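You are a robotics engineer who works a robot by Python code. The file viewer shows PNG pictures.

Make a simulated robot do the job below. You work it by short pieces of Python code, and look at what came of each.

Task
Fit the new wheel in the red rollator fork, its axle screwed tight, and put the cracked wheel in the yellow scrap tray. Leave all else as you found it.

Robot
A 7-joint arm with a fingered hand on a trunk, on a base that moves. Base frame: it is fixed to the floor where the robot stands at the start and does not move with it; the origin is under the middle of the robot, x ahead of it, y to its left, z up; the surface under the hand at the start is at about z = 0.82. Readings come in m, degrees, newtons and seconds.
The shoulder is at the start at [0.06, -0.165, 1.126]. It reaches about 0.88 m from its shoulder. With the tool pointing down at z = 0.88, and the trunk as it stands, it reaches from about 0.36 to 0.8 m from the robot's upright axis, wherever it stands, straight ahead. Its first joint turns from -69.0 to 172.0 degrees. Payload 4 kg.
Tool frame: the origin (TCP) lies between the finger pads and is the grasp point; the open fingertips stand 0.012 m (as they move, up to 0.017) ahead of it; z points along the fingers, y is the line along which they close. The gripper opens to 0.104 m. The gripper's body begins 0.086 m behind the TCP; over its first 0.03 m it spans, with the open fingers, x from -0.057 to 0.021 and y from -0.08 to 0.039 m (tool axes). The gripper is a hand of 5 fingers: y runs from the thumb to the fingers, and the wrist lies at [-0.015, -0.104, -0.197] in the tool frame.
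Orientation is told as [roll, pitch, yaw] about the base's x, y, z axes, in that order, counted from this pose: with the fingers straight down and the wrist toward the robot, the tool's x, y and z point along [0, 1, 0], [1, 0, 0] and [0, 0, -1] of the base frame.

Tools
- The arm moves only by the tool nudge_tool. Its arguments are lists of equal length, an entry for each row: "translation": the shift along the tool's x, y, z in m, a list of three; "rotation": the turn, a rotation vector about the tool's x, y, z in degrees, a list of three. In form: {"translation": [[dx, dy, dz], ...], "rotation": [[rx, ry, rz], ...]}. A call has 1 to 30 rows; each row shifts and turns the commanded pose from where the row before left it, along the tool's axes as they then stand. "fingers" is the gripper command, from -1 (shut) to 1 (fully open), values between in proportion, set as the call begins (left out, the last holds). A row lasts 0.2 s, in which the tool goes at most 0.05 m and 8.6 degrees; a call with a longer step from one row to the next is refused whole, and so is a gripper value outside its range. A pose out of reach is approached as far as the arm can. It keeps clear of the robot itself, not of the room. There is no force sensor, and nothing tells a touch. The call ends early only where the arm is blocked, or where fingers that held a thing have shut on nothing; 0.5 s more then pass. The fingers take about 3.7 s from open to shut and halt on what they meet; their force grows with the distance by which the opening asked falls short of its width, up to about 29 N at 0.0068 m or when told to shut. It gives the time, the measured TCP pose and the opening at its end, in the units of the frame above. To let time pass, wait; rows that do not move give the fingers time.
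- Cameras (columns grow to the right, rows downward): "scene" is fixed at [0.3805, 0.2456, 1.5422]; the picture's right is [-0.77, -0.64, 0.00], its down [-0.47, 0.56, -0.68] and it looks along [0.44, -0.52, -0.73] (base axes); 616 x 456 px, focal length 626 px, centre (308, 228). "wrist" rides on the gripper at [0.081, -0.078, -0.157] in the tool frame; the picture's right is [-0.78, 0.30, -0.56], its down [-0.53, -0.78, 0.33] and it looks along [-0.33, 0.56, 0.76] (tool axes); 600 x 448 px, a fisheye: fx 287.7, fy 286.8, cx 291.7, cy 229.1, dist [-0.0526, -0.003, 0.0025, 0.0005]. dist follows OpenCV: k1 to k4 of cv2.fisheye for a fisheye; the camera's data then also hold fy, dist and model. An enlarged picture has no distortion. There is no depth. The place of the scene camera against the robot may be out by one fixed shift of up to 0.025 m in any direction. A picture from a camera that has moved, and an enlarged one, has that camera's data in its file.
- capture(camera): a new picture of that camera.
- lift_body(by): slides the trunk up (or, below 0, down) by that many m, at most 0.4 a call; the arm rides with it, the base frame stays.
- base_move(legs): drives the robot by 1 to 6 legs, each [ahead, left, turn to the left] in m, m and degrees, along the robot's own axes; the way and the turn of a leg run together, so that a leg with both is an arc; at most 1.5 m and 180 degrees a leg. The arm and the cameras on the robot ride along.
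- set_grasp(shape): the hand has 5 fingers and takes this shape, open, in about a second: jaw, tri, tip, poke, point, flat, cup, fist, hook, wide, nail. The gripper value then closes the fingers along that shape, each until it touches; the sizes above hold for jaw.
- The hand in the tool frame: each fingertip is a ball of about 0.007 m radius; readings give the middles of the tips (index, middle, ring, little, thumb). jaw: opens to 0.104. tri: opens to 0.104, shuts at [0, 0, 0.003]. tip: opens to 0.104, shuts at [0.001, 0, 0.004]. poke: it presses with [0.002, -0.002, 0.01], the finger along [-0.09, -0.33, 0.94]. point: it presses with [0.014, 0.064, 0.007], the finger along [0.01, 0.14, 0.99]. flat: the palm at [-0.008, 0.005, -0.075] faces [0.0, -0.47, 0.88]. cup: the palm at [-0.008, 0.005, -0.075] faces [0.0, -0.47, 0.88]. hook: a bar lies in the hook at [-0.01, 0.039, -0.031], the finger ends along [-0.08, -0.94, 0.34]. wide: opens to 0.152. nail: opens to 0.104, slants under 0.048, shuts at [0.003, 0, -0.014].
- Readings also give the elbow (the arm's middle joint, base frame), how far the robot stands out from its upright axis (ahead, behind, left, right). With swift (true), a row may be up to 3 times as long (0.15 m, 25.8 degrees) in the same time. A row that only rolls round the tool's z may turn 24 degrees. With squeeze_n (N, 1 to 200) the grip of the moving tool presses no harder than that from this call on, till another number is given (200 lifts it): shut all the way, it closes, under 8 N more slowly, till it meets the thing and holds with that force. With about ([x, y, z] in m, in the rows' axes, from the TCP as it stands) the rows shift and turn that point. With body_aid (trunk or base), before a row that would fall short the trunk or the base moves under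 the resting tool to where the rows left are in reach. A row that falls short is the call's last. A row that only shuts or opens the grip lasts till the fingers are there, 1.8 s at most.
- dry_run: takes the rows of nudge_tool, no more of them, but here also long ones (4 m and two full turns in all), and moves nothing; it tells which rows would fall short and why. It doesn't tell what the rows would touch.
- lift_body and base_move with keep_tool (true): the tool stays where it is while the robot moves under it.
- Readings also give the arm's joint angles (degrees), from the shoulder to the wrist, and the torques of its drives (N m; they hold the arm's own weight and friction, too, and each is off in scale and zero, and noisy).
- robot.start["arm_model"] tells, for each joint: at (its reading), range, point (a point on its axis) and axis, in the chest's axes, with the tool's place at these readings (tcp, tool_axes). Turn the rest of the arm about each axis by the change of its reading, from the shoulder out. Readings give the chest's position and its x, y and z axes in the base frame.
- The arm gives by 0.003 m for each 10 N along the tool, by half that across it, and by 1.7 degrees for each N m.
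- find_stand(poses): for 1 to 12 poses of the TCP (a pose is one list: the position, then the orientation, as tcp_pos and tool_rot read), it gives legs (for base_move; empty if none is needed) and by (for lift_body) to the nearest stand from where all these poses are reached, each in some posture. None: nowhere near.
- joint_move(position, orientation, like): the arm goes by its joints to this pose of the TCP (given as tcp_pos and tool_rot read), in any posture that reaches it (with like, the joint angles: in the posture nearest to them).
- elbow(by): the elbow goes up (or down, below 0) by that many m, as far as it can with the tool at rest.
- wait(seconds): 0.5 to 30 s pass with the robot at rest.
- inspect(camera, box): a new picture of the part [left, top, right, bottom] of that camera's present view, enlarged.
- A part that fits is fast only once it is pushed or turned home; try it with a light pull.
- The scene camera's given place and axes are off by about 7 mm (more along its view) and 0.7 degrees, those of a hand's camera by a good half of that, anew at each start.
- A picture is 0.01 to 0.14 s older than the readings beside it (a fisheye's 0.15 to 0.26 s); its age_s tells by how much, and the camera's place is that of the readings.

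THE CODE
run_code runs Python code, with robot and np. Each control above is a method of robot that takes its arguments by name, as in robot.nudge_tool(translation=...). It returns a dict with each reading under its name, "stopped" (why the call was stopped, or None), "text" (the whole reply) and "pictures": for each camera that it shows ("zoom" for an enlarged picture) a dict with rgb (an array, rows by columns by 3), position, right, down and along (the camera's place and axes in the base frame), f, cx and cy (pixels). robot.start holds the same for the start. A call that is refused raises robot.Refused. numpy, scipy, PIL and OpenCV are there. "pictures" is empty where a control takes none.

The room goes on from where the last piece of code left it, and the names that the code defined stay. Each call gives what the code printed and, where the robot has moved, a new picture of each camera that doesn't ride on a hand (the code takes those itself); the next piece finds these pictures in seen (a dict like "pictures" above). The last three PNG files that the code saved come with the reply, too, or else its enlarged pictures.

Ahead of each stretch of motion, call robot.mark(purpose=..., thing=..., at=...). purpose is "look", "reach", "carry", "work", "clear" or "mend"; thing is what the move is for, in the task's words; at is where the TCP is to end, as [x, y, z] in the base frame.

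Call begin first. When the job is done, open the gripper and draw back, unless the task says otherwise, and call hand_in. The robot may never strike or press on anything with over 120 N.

Request:
begin()

```text
The code runs in /workdir/runs/start0.
t: 0.0
tcp_pos: [0.5106, -0.1103, 1.0698]
tool_rot: [0.1, 0.1, 0.0]
opening: 0.1035
shape: jaw
fingertips: [[0.0058, 0.058, 0.003], [-0.0106, 0.0587, 0.0044], [-0.0275, 0.0593, 0.0003], [-0.0427, 0.0571, -0.0185], [-0.0005, -0.0586, 0.002]]
joint angles: [83.9, 43.6, -55.2, 118.2, -116.0, 105.1, -118.4]
joint torques: [11.28, 0.22, 7.34, -0.26, -0.77, -0.25, -0.32]
elbow: [0.3168, -0.3889, 1.1086]
trunk travel left (down, up): [-0.621, 0.289]
robot x, y, heading: [-0.0009, -0.0008, 0.1]
stands out: [0.586, 0.24, 0.24, 0.467]
chest position: [0.003, -0.002, 1.1263]
chest axes: [[1.0, 0.0, -0.0025], [0.0, 1.0, 0.0025], [0.0025, -0.0025, 1.0]]
at 0 s; pictures: scene
```

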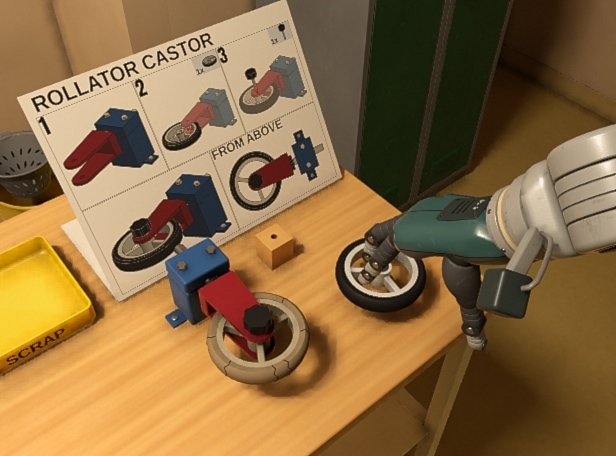

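```python
print(robot.start.keys())
print(robot.start['arm_model'])
from PIL import Image
def save(p,name,scale=1):
    im=Image.fromarray(np.asarray(p['rgb']).astype(np.uint8))
    if scale!=1: im=im.resize((int(im.width*scale),int(im.height*scale)),Image.LANCZOS)
    im.save(name)
s0=robot.start['pictures']['scene']
print({k:v for k,v in s0.items() if k!='rgb'})
z1=robot.inspect(camera='scene',box=[10,0,350,300])
z2=robot.inspect(camera='scene',box=[150,220,330,400])
w=robot.capture(camera='wrist')
print(z1['text'])
save(z1['pictures']['zoom'],'a.png');save(z2['pictures']['zoom'],'b.png');save(w['pictures']['wrist'],'c.png',1.5)
print({k:v for k,v in w['pictures']['wrist'].items() if k!='rgb'})
print({k:(v if k!='rgb' else v.shape) for k,v in z2['pictures']['zoom'].items()})
```

```text
dict_keys(['stopped', 'text', 't', 'tcp_pos', 'tool_rot', 'opening', 'shape', 'fingertips', 'joint angles', 'joint torques', 'elbow', 'trunk travel left (down, up)', 'robot x, y, heading', 'stands out', 'chest position', 'chest axes', 'pictures', 'arm_model'])
{'at': [83.86, 43.65, -55.19, 118.22, -116.04, 105.07, -118.43], 'range': [[-66.0, 170.0], [-23.0, 147.0], [-147.0, 147.0], [2.0, 144.0], [-164.0, 164.0], [-115.0, 115.0], [-172.0, 172.0]], 'point': [[0.0571, -0.0922, 0.0003], [0.0571, -0.1622, 0.0005], [0.1305, -0.2326, -0.0071], [0.3143, -0.385, -0.0145], [0.3542, -0.3044, 0.0383], [0.3997, -0.1192, 0.1431], [0.433, -0.1194, 0.0993]], 'axis': [[0.0, -1.0, 0.0025], [-0.1044, -0.0025, -0.9945], [0.7196, -0.6904, -0.0738], [-0.3061, -0.4109, 0.8588], [0.2088, 0.8511, 0.4817], [-0.7002, 0.474, -0.534], [0.605, -0.0033, -0.7962]], 'slides': [False, False, False, False, False, False, False], 'tcp': [0.5049, -0.105, -0.0538], 'tool_axes': [[0.0001, 1.0, -0.004], [1.0, -0.0001, 0.004],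 [0.004, -0.004, -1.0]]}
{'position': array([0.3805, 0.2456, 1.5422]), 'right': array([-0.7671, -0.6416,  0.    ]), 'down': array([-0.4691,  0.5609, -0.6822]), 'along': array([ 0.4377, -0.5233, -0.7312]), 'f': 626.4, 'cx': 308.0, 'cy': 228.0, 'age_s': 0.13}
1.52 times; it has an f, cx and cy of its own
{'position': array([ 0.433 , -0.0302,  1.2278]), 'right': array([ 0.296 , -0.7768,  0.5559]), 'down': array([-0.7773, -0.5341, -0.3324]), 'along': array([ 0.5551, -0.3337, -0.7619]), 'f': 287.7, 'cx': 291.7, 'cy': 229.1, 'fy': 286.8, 'dist': array([-0.0526, -0.003 ,  0.0025,  0.0005]), 'model': 'fisheye', 'age_s': 0.182}
{'position': array([0.3805, 0.2456, 1.5422]), 'right': array([-0.7671, -0.6416,  0.    ]), 'down': array([-0.4691,  0.5609, -0.6822]), 'along': array([ 0.4377, -0.5233, -0.7312]), 'f': 1586.9, 'cx': 480.3, 'cy': 20.3, 'age_s': 0.13, 'rgb': (456, 616, 3)}
at 0 s; pictures: a.png, b.png, c.png
```

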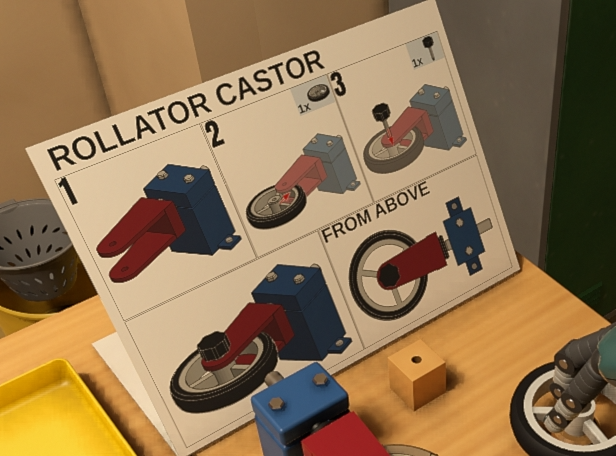

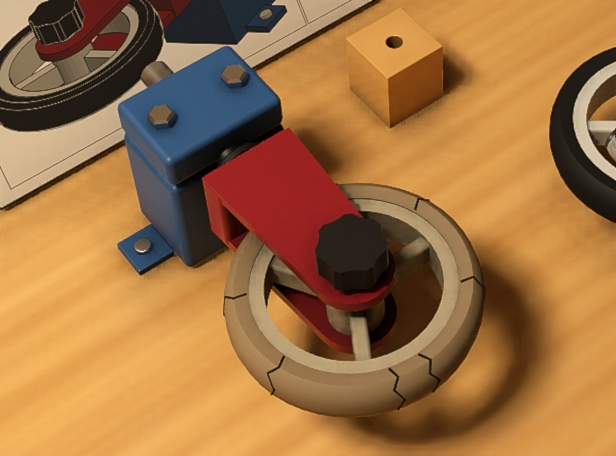

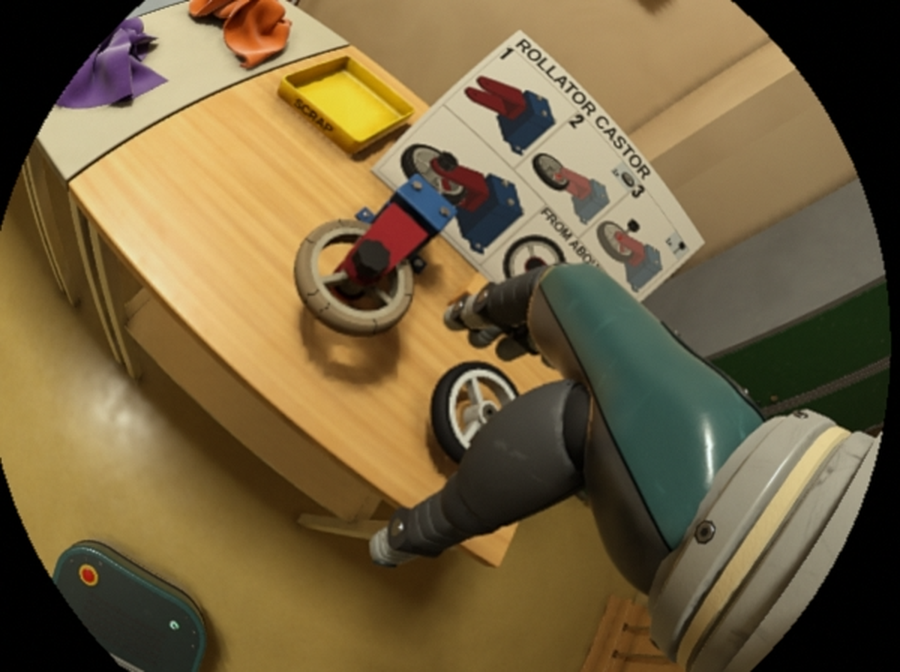

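```python
z1=robot.inspect(camera='scene',box=[205,10,325,120])
z2=robot.inspect(camera='scene',box=[140,45,250,165])
z3=robot.inspect(camera='scene',box=[95,165,240,285])
save(z1['pictures']['zoom'],'a.png',1.6);save(z2['pictures']['zoom'],'b.png',1.6);save(z3['pictures']['zoom'],'c.png',1.6)
```

```text
at 0 s; pictures: a.png, b.png, c.png
```

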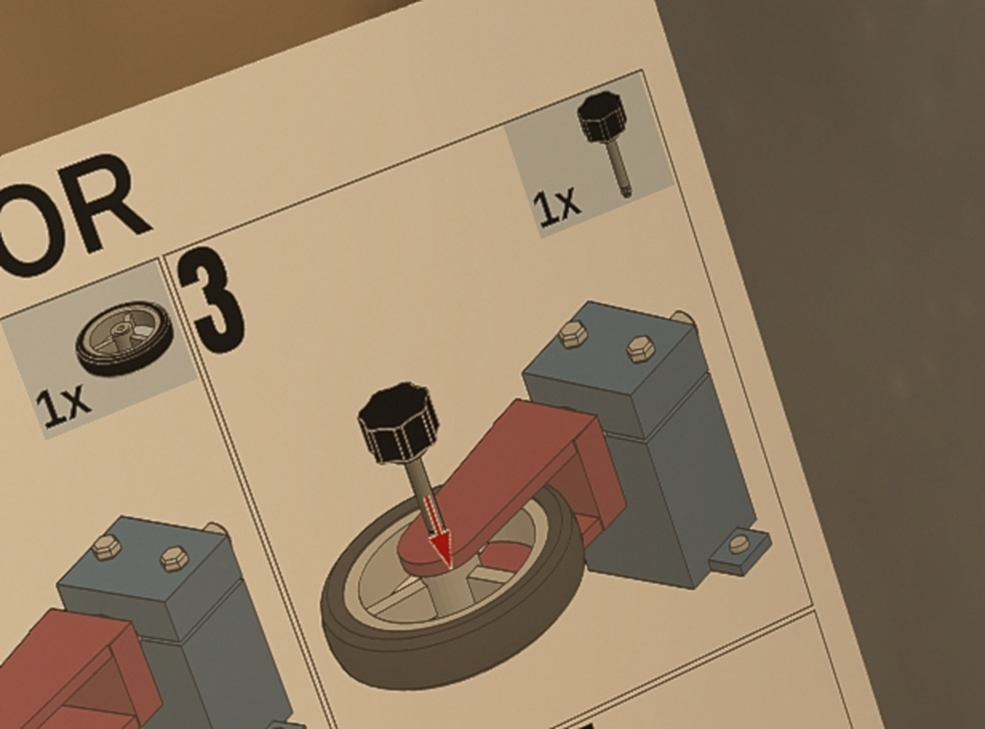

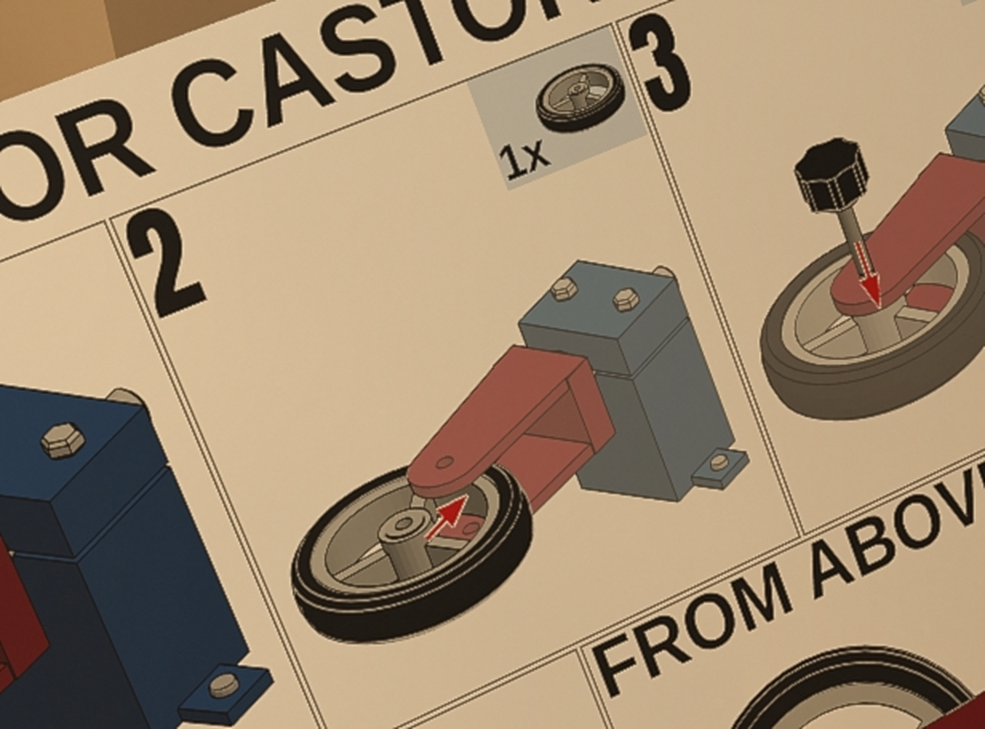

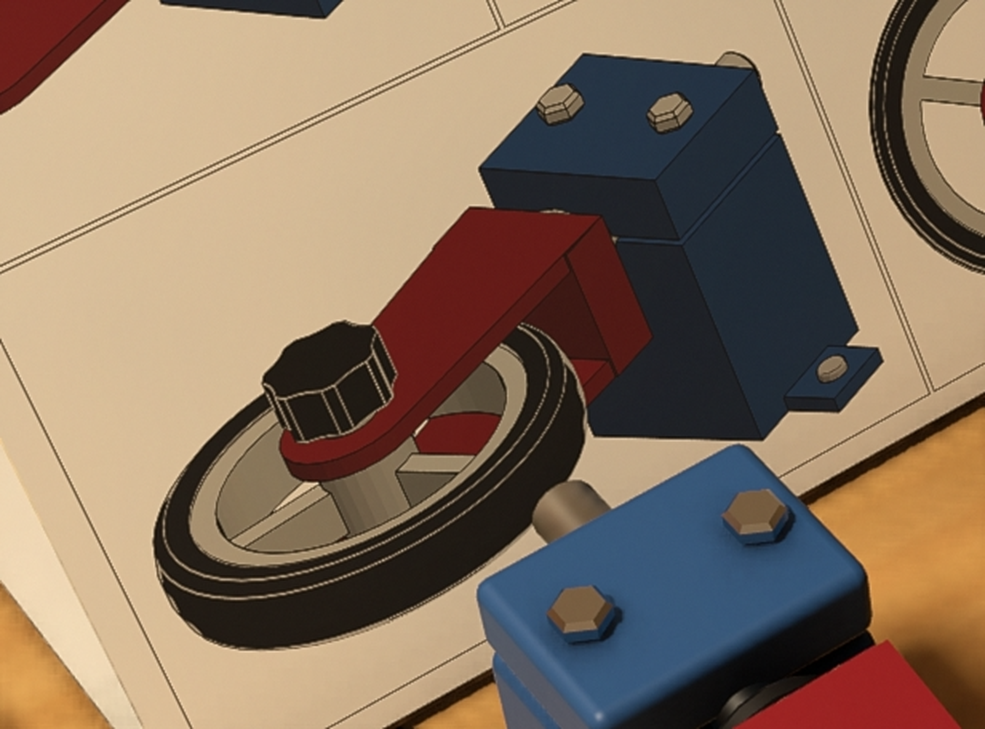

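```python
Z1=robot.inspect(camera='scene',box=[195,275,325,390])['pictures']['zoom']
Z2=robot.inspect(camera='scene',box=[325,225,435,320])['pictures']['zoom']
Z3=robot.inspect(camera='scene',box=[205,115,335,220])['pictures']['zoom']
save(Z1,'a.png',2);save(Z2,'b.png',2);save(Z3,'c.png',2)
```

```text
at 0 s; pictures: a.png, b.png, c.png
```

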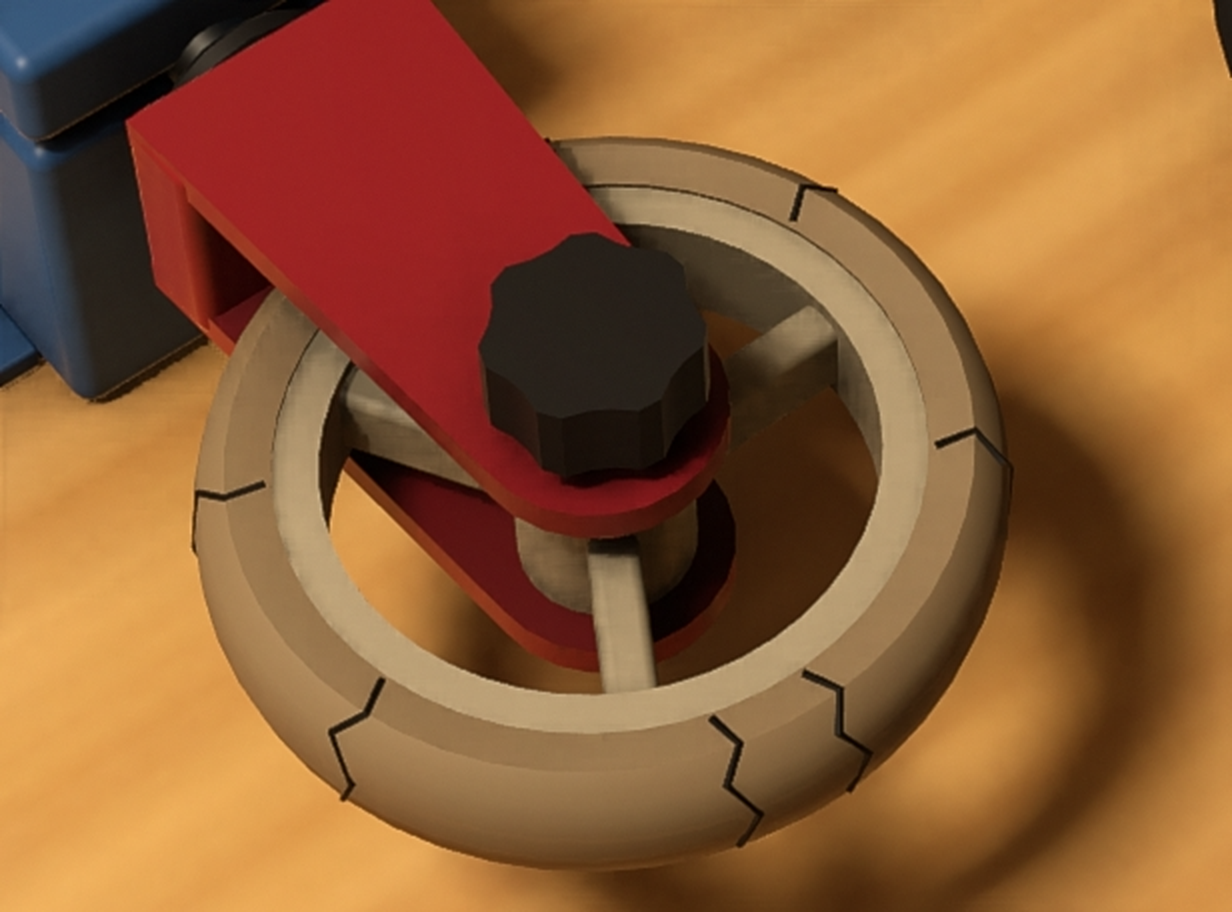

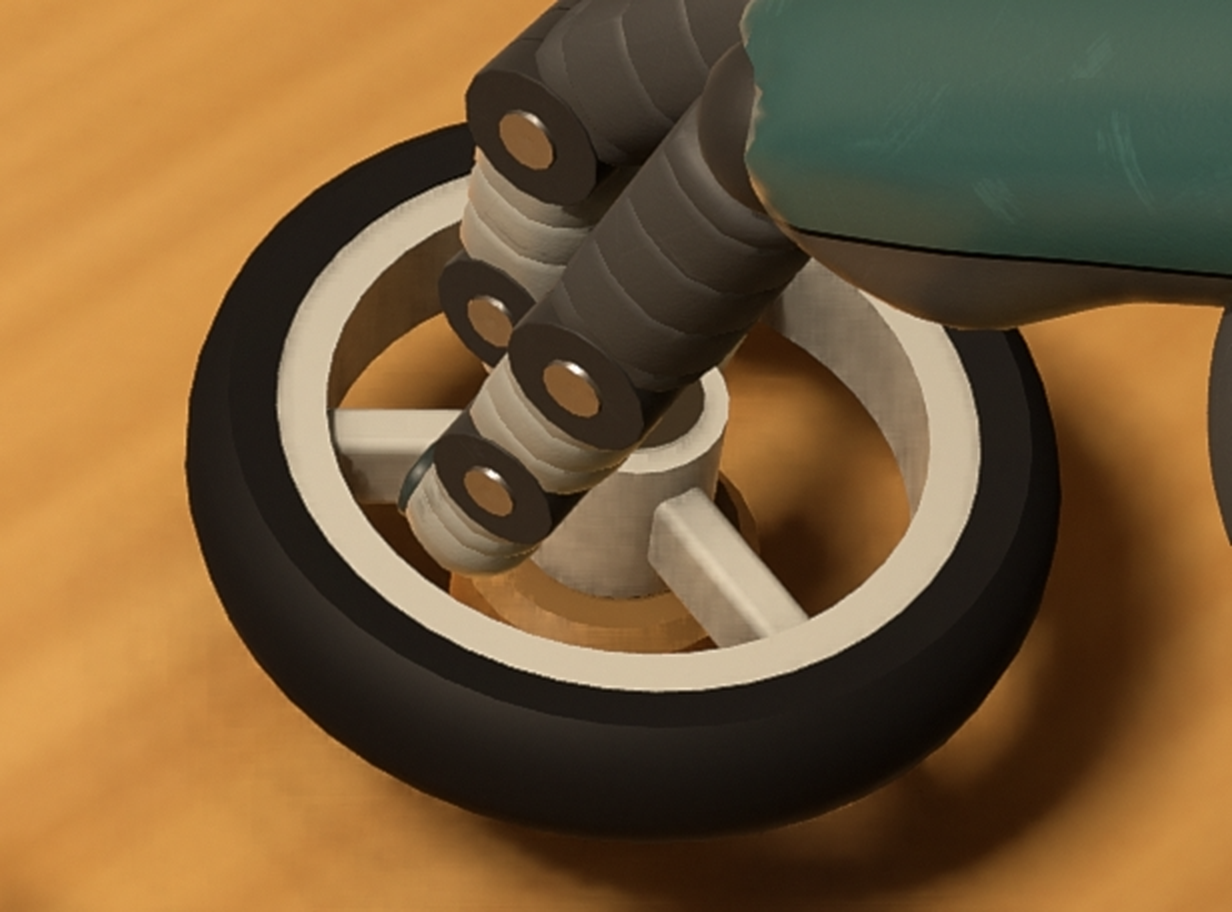

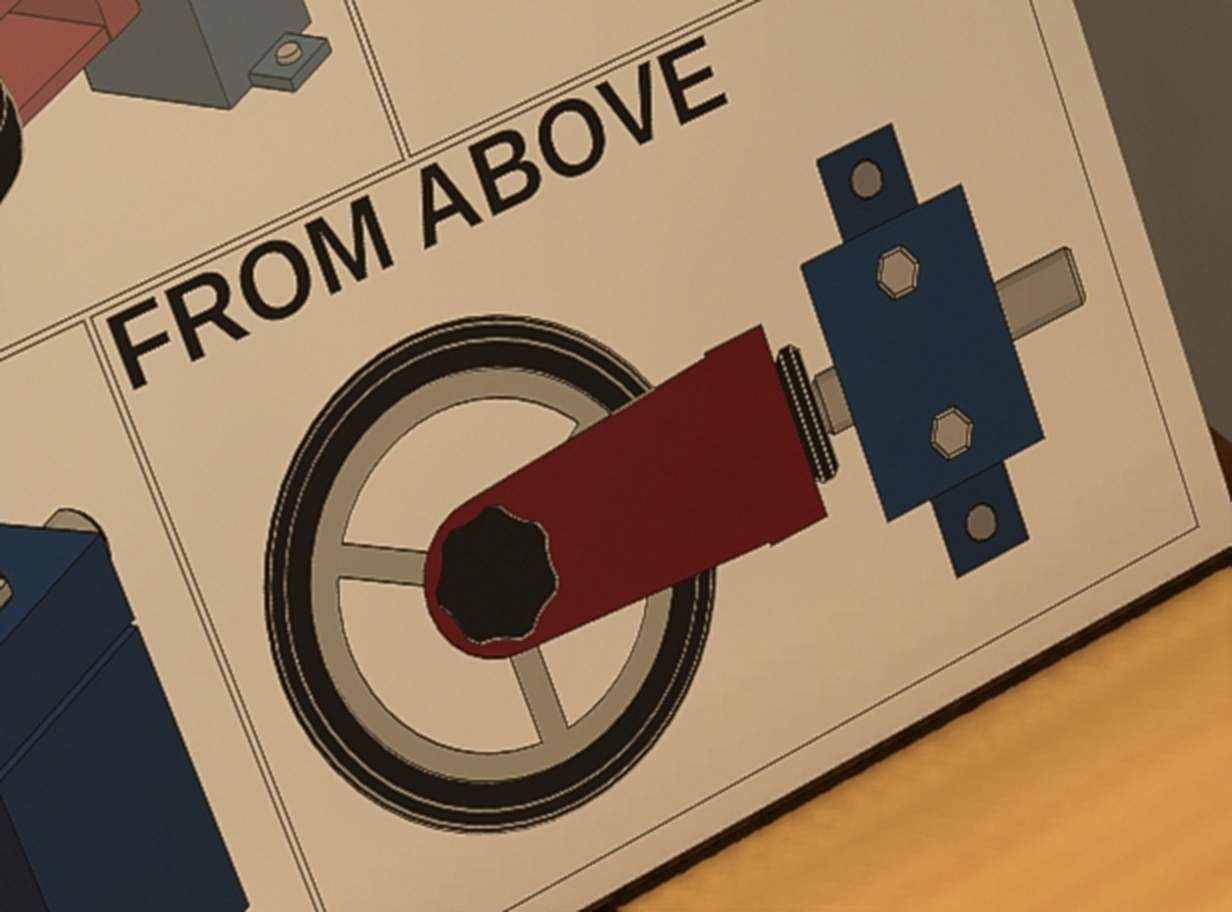

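```python
W1=robot.inspect(camera='wrist',box=[185,110,315,230])['pictures']['zoom']
W2=robot.inspect(camera='wrist',box=[275,230,365,320])['pictures']['zoom']
W3=robot.inspect(camera='wrist',box=[175,25,290,115])['pictures']['zoom']
save(W1,'a.png',2);save(W2,'b.png',2);save(W3,'c.png',2)
for p in (W1,W2,W3): print({k:(v if k!='rgb' else v.shape) for k,v in p.items()})
```

```text
{'position': array([ 0.433 , -0.0302,  1.2278]), 'right': array([ 0.296 , -0.7768,  0.5559]), 'down': array([-0.7773, -0.5341, -0.3324]), 'along': array([ 0.5551, -0.3337, -0.7619]), 'f': 1175.3, 'cx': 497.7, 'cy': 576.6, 'age_s': 0.182, 'rgb': (600, 600, 3)}
{'position': array([ 0.433 , -0.0302,  1.2278]), 'right': array([ 0.296 , -0.7768,  0.5559]), 'down': array([-0.7773, -0.5341, -0.3324]), 'along': array([ 0.5551, -0.3337, -0.7619]), 'f': 1787.4, 'cx': 110.3, 'cy': -6.2, 'age_s': 0.182, 'rgb': (600, 600, 3)}
{'position': array([ 0.433 , -0.0302,  1.2278]), 'right': array([ 0.296 , -0.7768,  0.5559]), 'down': array([-0.7773, -0.5341, -0.3324]), 'along': array([ 0.5551, -0.3337, -0.7619]), 'f': 1054.5, 'cx': 601.6, 'cy': 1047.1, 'age_s': 0.182, 'rgb': (600, 600, 3)}
at 0 s; pictures: a.png, b.png, c.png
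```

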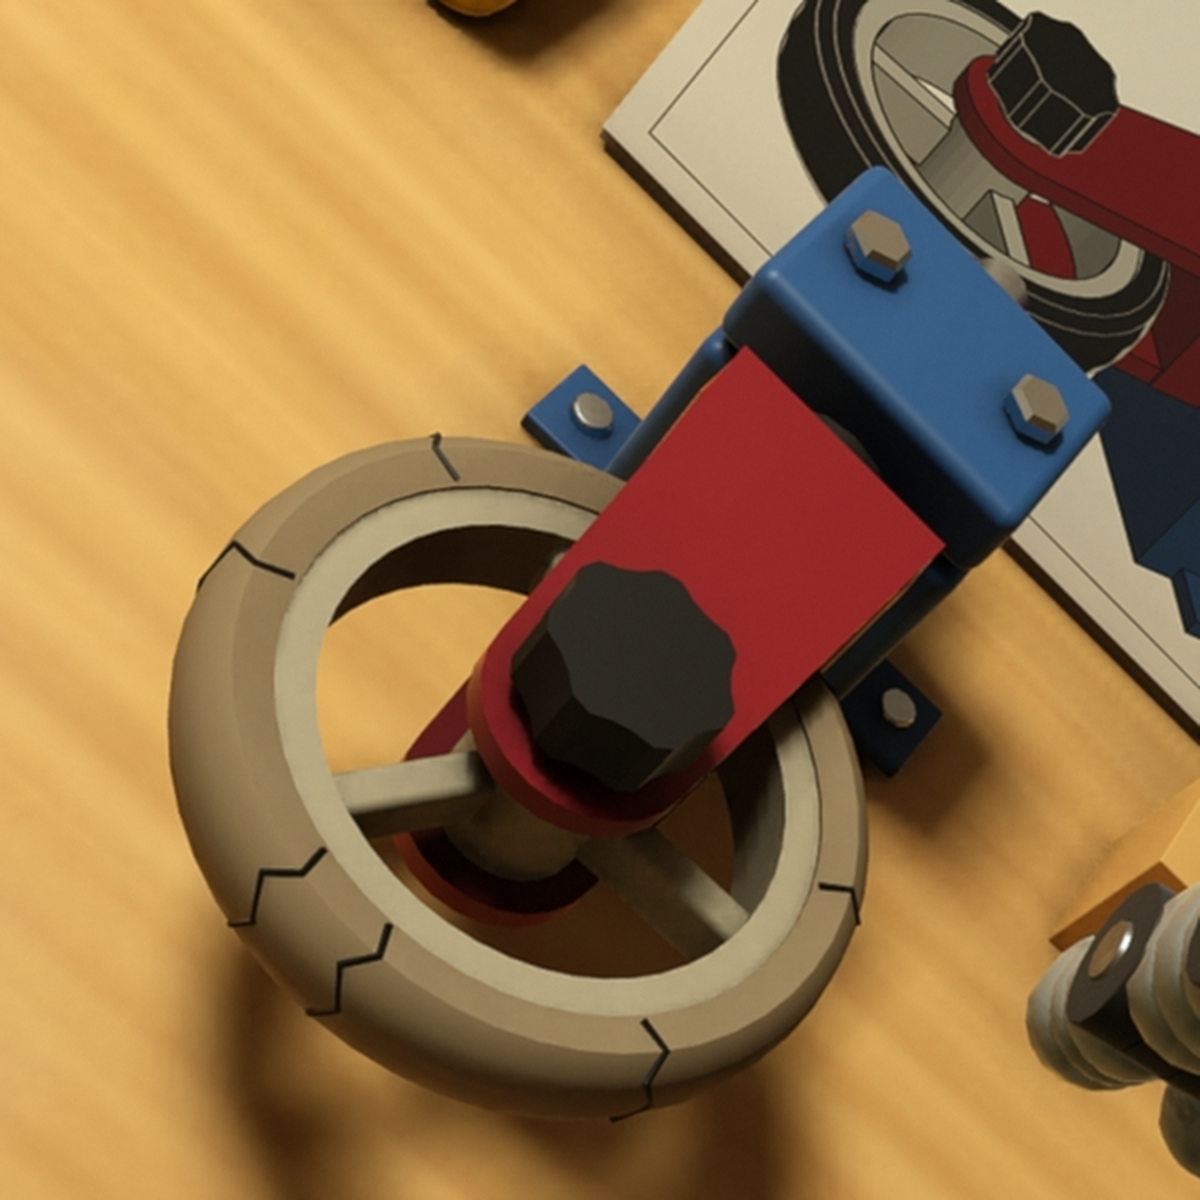

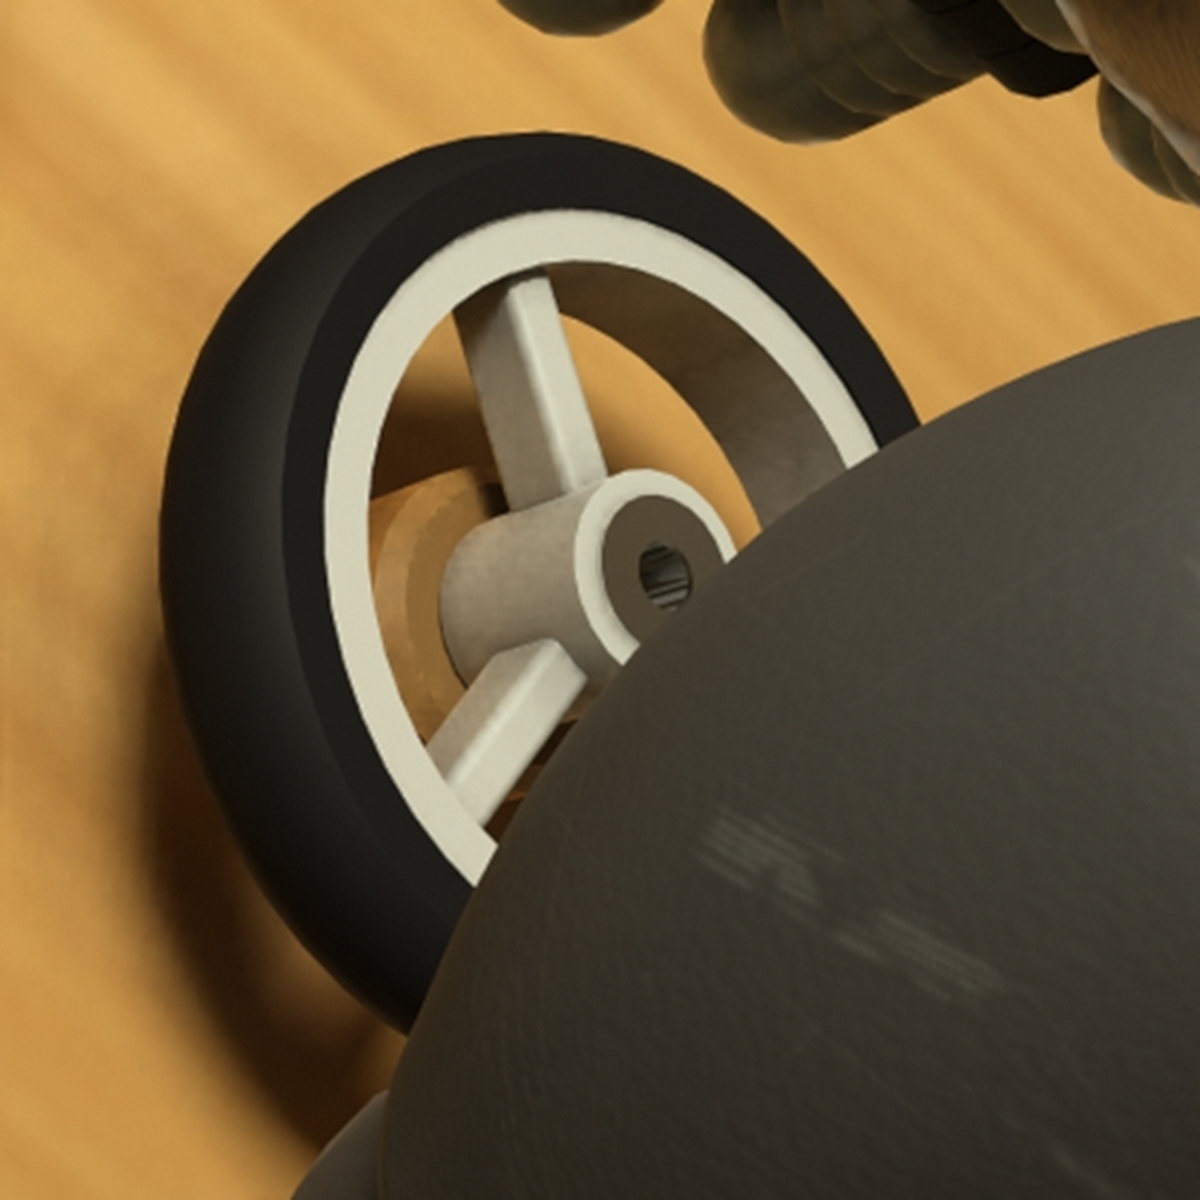

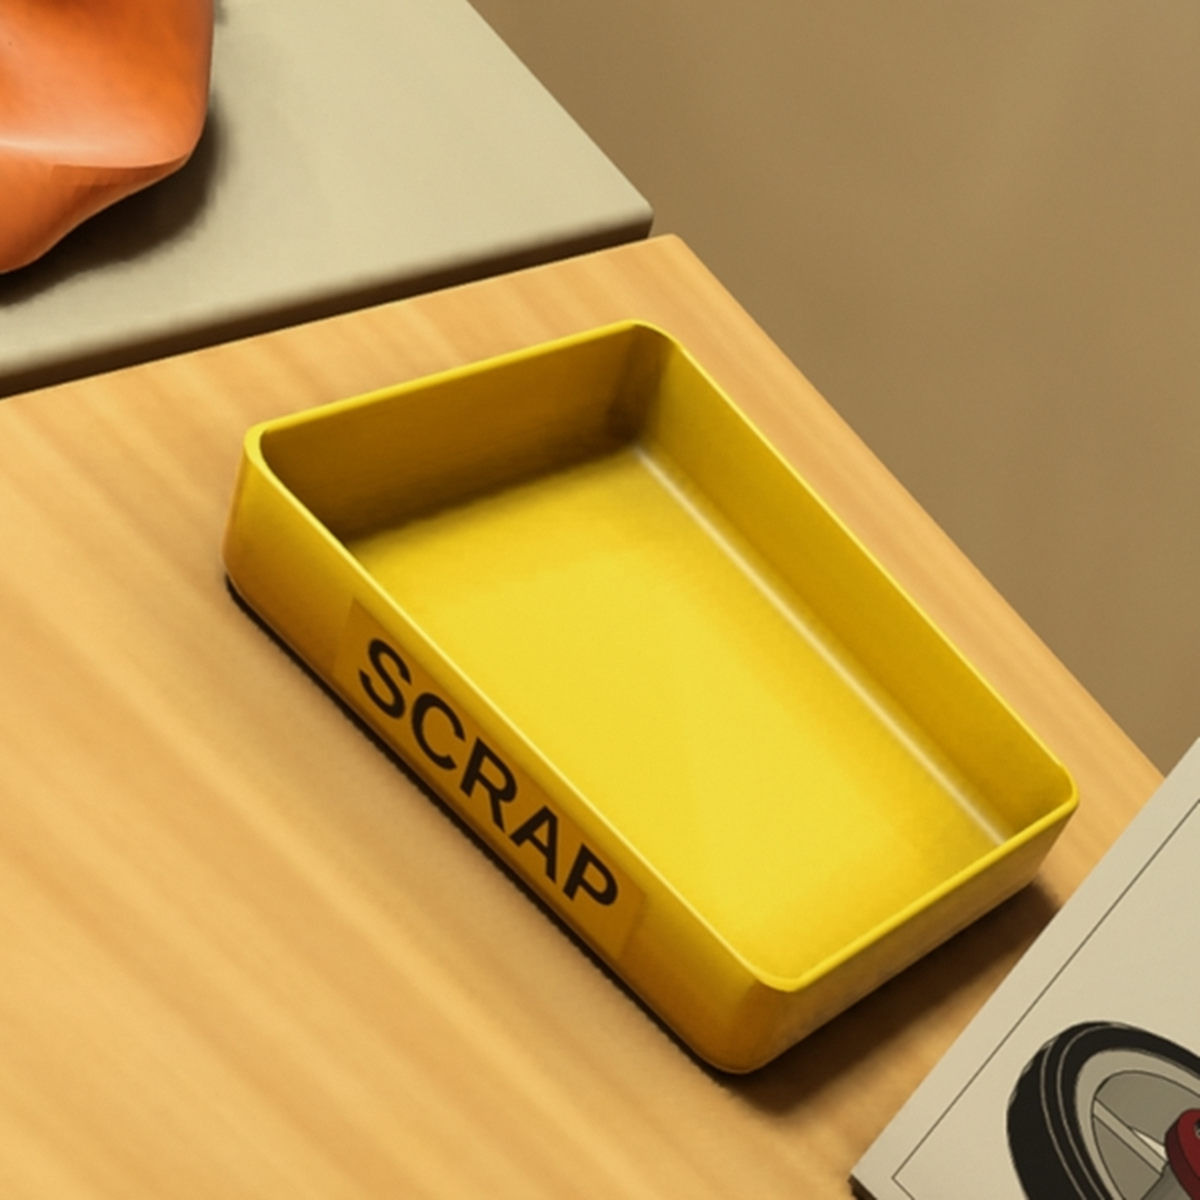

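```python
import cv2, pickle
from scipy.spatial.transform import Rotation as Rot
from scipy.optimize import least_squares
from PIL import ImageDraw
np.set_printoptions(precision=4,suppress=True,linewidth=160)
R0=np.array([[0,1,0],[1,0,0],[0,0,-1.]]).T
def Rof(rpy): return Rot.from_euler('xyz',rpy,degrees=True).as_matrix()@R0
def rpyof(R): return Rot.from_matrix(R@R0.T).as_euler('xyz',degrees=True)
def camR(p):
    M=np.array([p['right'],p['down'],p['along']],float).T
    u,s,vt=np.linalg.svd(M); return u@vt
def nray(p,u,v,s=1):
    u=u/s;v=v/s
    if p.get('model')=='fisheye':
        K=np.array([[p['f'],0,p['cx']],[0,p['fy'],p['cy']],[0,0,1]])
        q=cv2.fisheye.undistortPoints(np.array([[[u,v]]],float),K,np.array(p['dist'],float))[0,0]
        d=np.array([q[0],q[1],1])
    else: d=np.array([(u-p['cx'])/p['f'],(v-p['cy'])/p['f'],1])
    return d/np.linalg.norm(d)
def ray(p,u,v,s=1):
    return np.array(p['position'],float),camR(p)@nray(p,u,v,s)
def onz(p,u,v,z,s=1):
    o,d=ray(p,u,v,s); return o+d*(z-o[2])/d[2]
def tri(*rs):
    A=np.zeros((3,3));b=np.zeros(3)
    for o,d in rs:
        M=np.eye(3)-np.outer(d,d);A+=M;b+=M@o
    x=np.linalg.solve(A,b)
    return x,[round(float(np.linalg.norm(np.cross(x-o,d))),4) for o,d in rs]
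def proj(p,X,s=1):
    q=(np.atleast_2d(X)-np.array(p['position']))@camR(p)
    if p.get('model')=='fisheye':
        r=np.hypot(q[:,0],q[:,1]);th=np.arctan2(r,q[:,2]);k=p['dist']
        td=th*(1+k[0]*th**2+k[1]*th**4+k[2]*th**6+k[3]*th**8)
        return s*np.c_[p['f']*td*q[:,0]/r+p['cx'],p['fy']*td*q[:,1]/r+p['cy']]
    return s*np.c_[p['f']*q[:,0]/q[:,2]+p['cx'],p['f']*q[:,1]/q[:,2]+p['cy']]
Z4=robot.inspect(camera='scene',box=[155,215,310,335])['pictures']['zoom']
save(Z4,'a.png',2)
Z5=robot.inspect(camera='scene',box=[0,220,140,380])['pictures']['zoom']
save(Z5,'b.png',2)
print('knob top',tri(ray(Z1,594,324,2),ray(W1,640,658,2)))
print('red corner',tri(ray(Z1,128,122,2),ray(W1,745,346,2)))
for a,b in [((264,485),(457,479)),((382,680),(294,576)),((712,717),(324,850)),((805,672),(389,926)),((937,444),(645,1020)),((794,219),(820,887))]:
    print(tri(ray(Z1,*a,2),ray(W1,*b,2)))
```

```text
knob top (array([ 0.734 , -0.0744,  0.876 ]), [0.0043, 0.0043])
red corner (array([ 0.83  , -0.0604,  0.8664]), [0.0062, 0.0062])
(array([ 0.7689, -0.0292,  0.8472]), [0.0041, 0.0041])
(array([ 0.7288, -0.0156,  0.8434]), [0.0027, 0.0027])
(array([ 0.6875, -0.0485,  0.8329]), [0.0021, 0.0021])
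(array([ 0.6833, -0.0663,  0.8292]), [0.0024, 0.0024])
(array([ 0.6995, -0.1187,  0.8241]), [0.0047, 0.0047])
(array([ 0.746 , -0.1358,  0.8338]), [0.0066, 0.0066])
at 0 s; pictures: a.png, b.png
```

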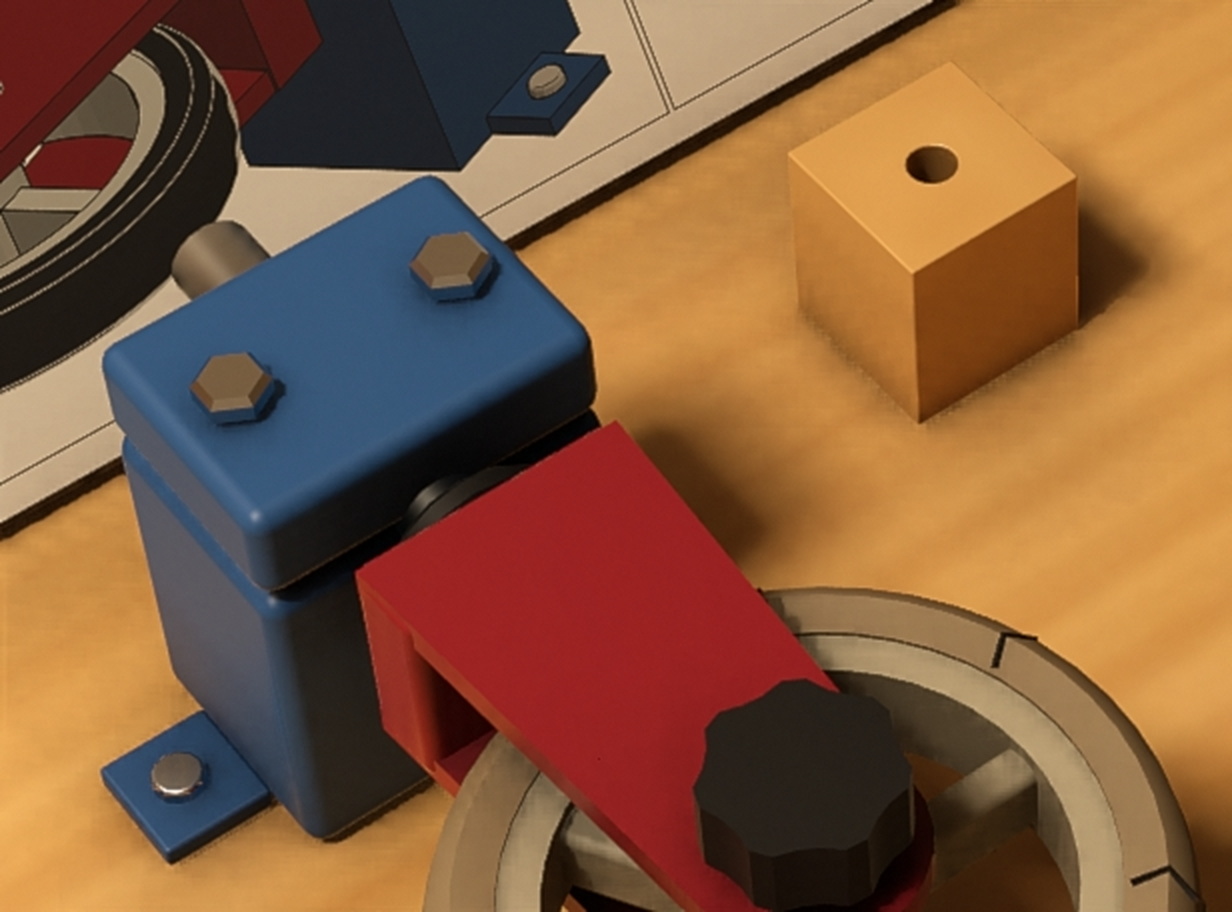

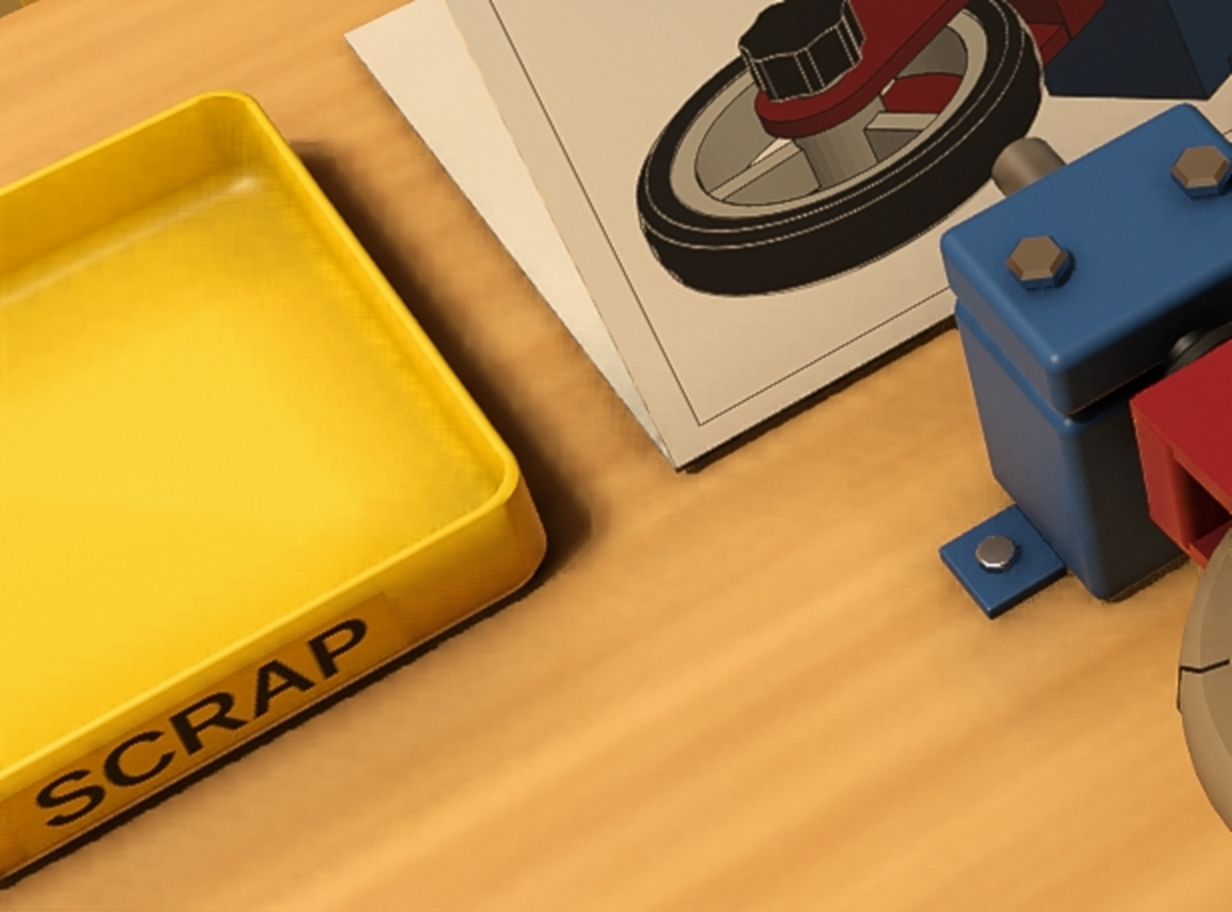

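```python
W4=robot.inspect(camera='wrist',box=[310,10,480,180])['pictures']['zoom']
W5=robot.inspect(camera='wrist',box=[235,290,355,400])['pictures']['zoom']
Z6=robot.inspect(camera='scene',box=[420,240,560,360])['pictures']['zoom']
save(W4,'a.png',2);save(W5,'b.png',2);save(Z6,'c.png',2)
```

```text
at 0 s; pictures: a.png, b.png, c.png
```

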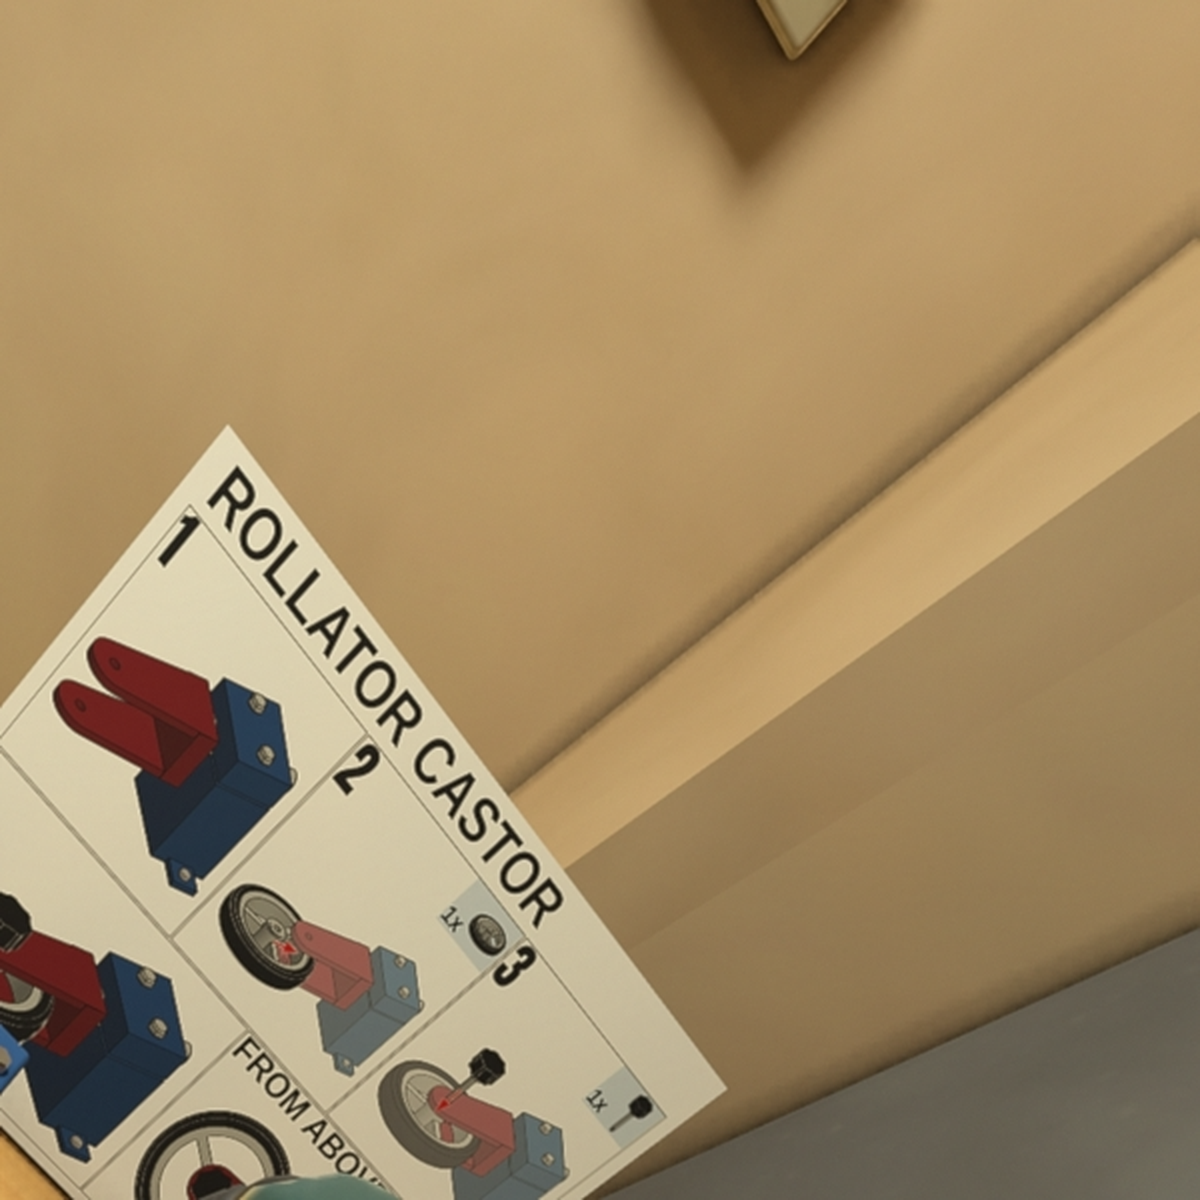

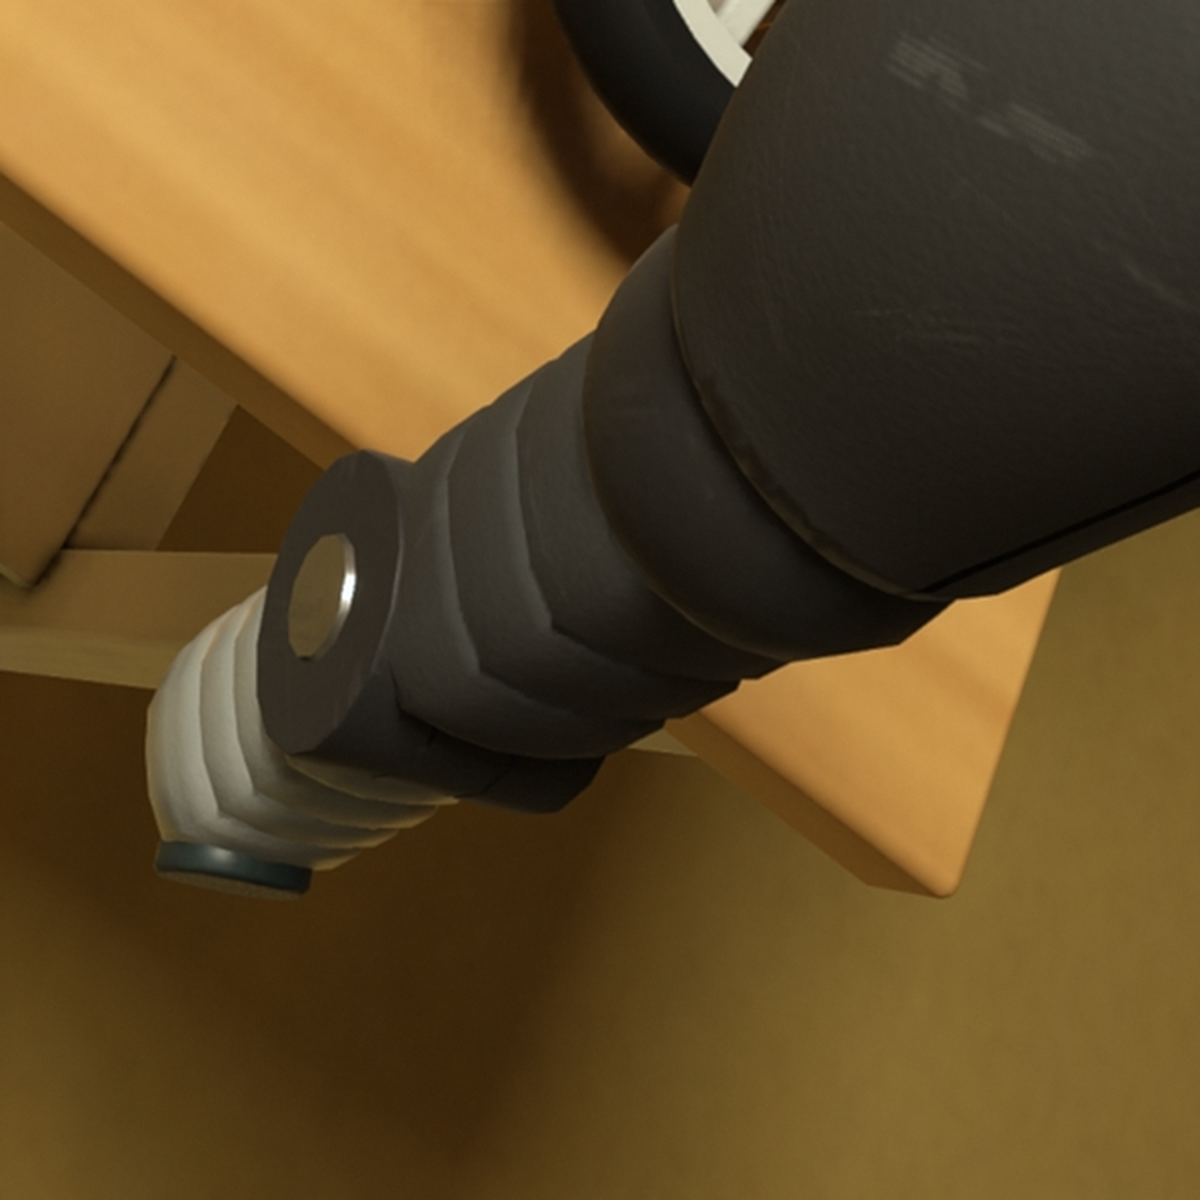

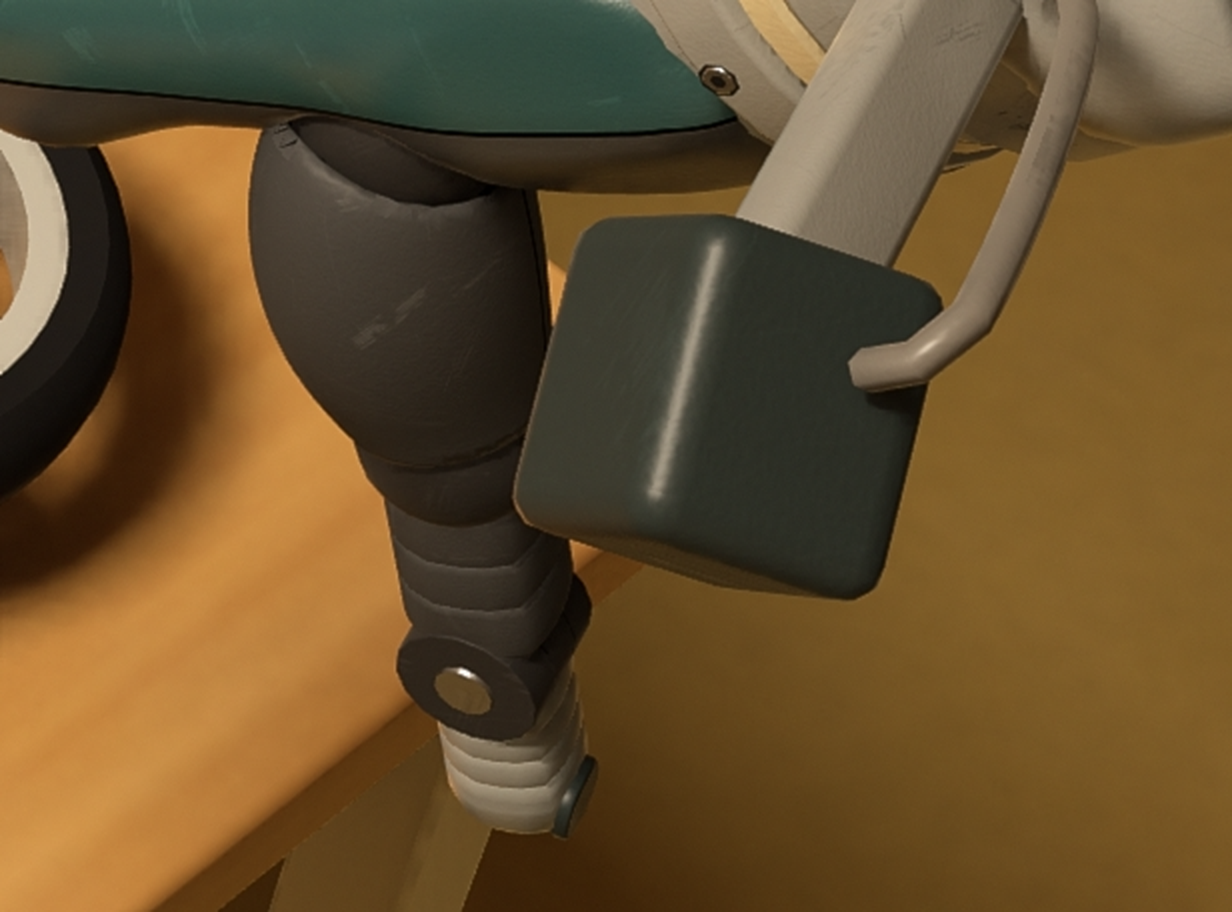

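```python
Z7=robot.inspect(camera='scene',box=[5,50,165,170])['pictures']['zoom']
Z8=robot.inspect(camera='scene',box=[180,0,340,120])['pictures']['zoom']
W6=robot.inspect(camera='wrist',box=[285,165,375,255])['pictures']['zoom']
save(Z7,'a.png',2);save(Z8,'b.png',2);save(W6,'c.png',2)
```

```text
at 0 s; pictures: a.png, b.png, c.png
```

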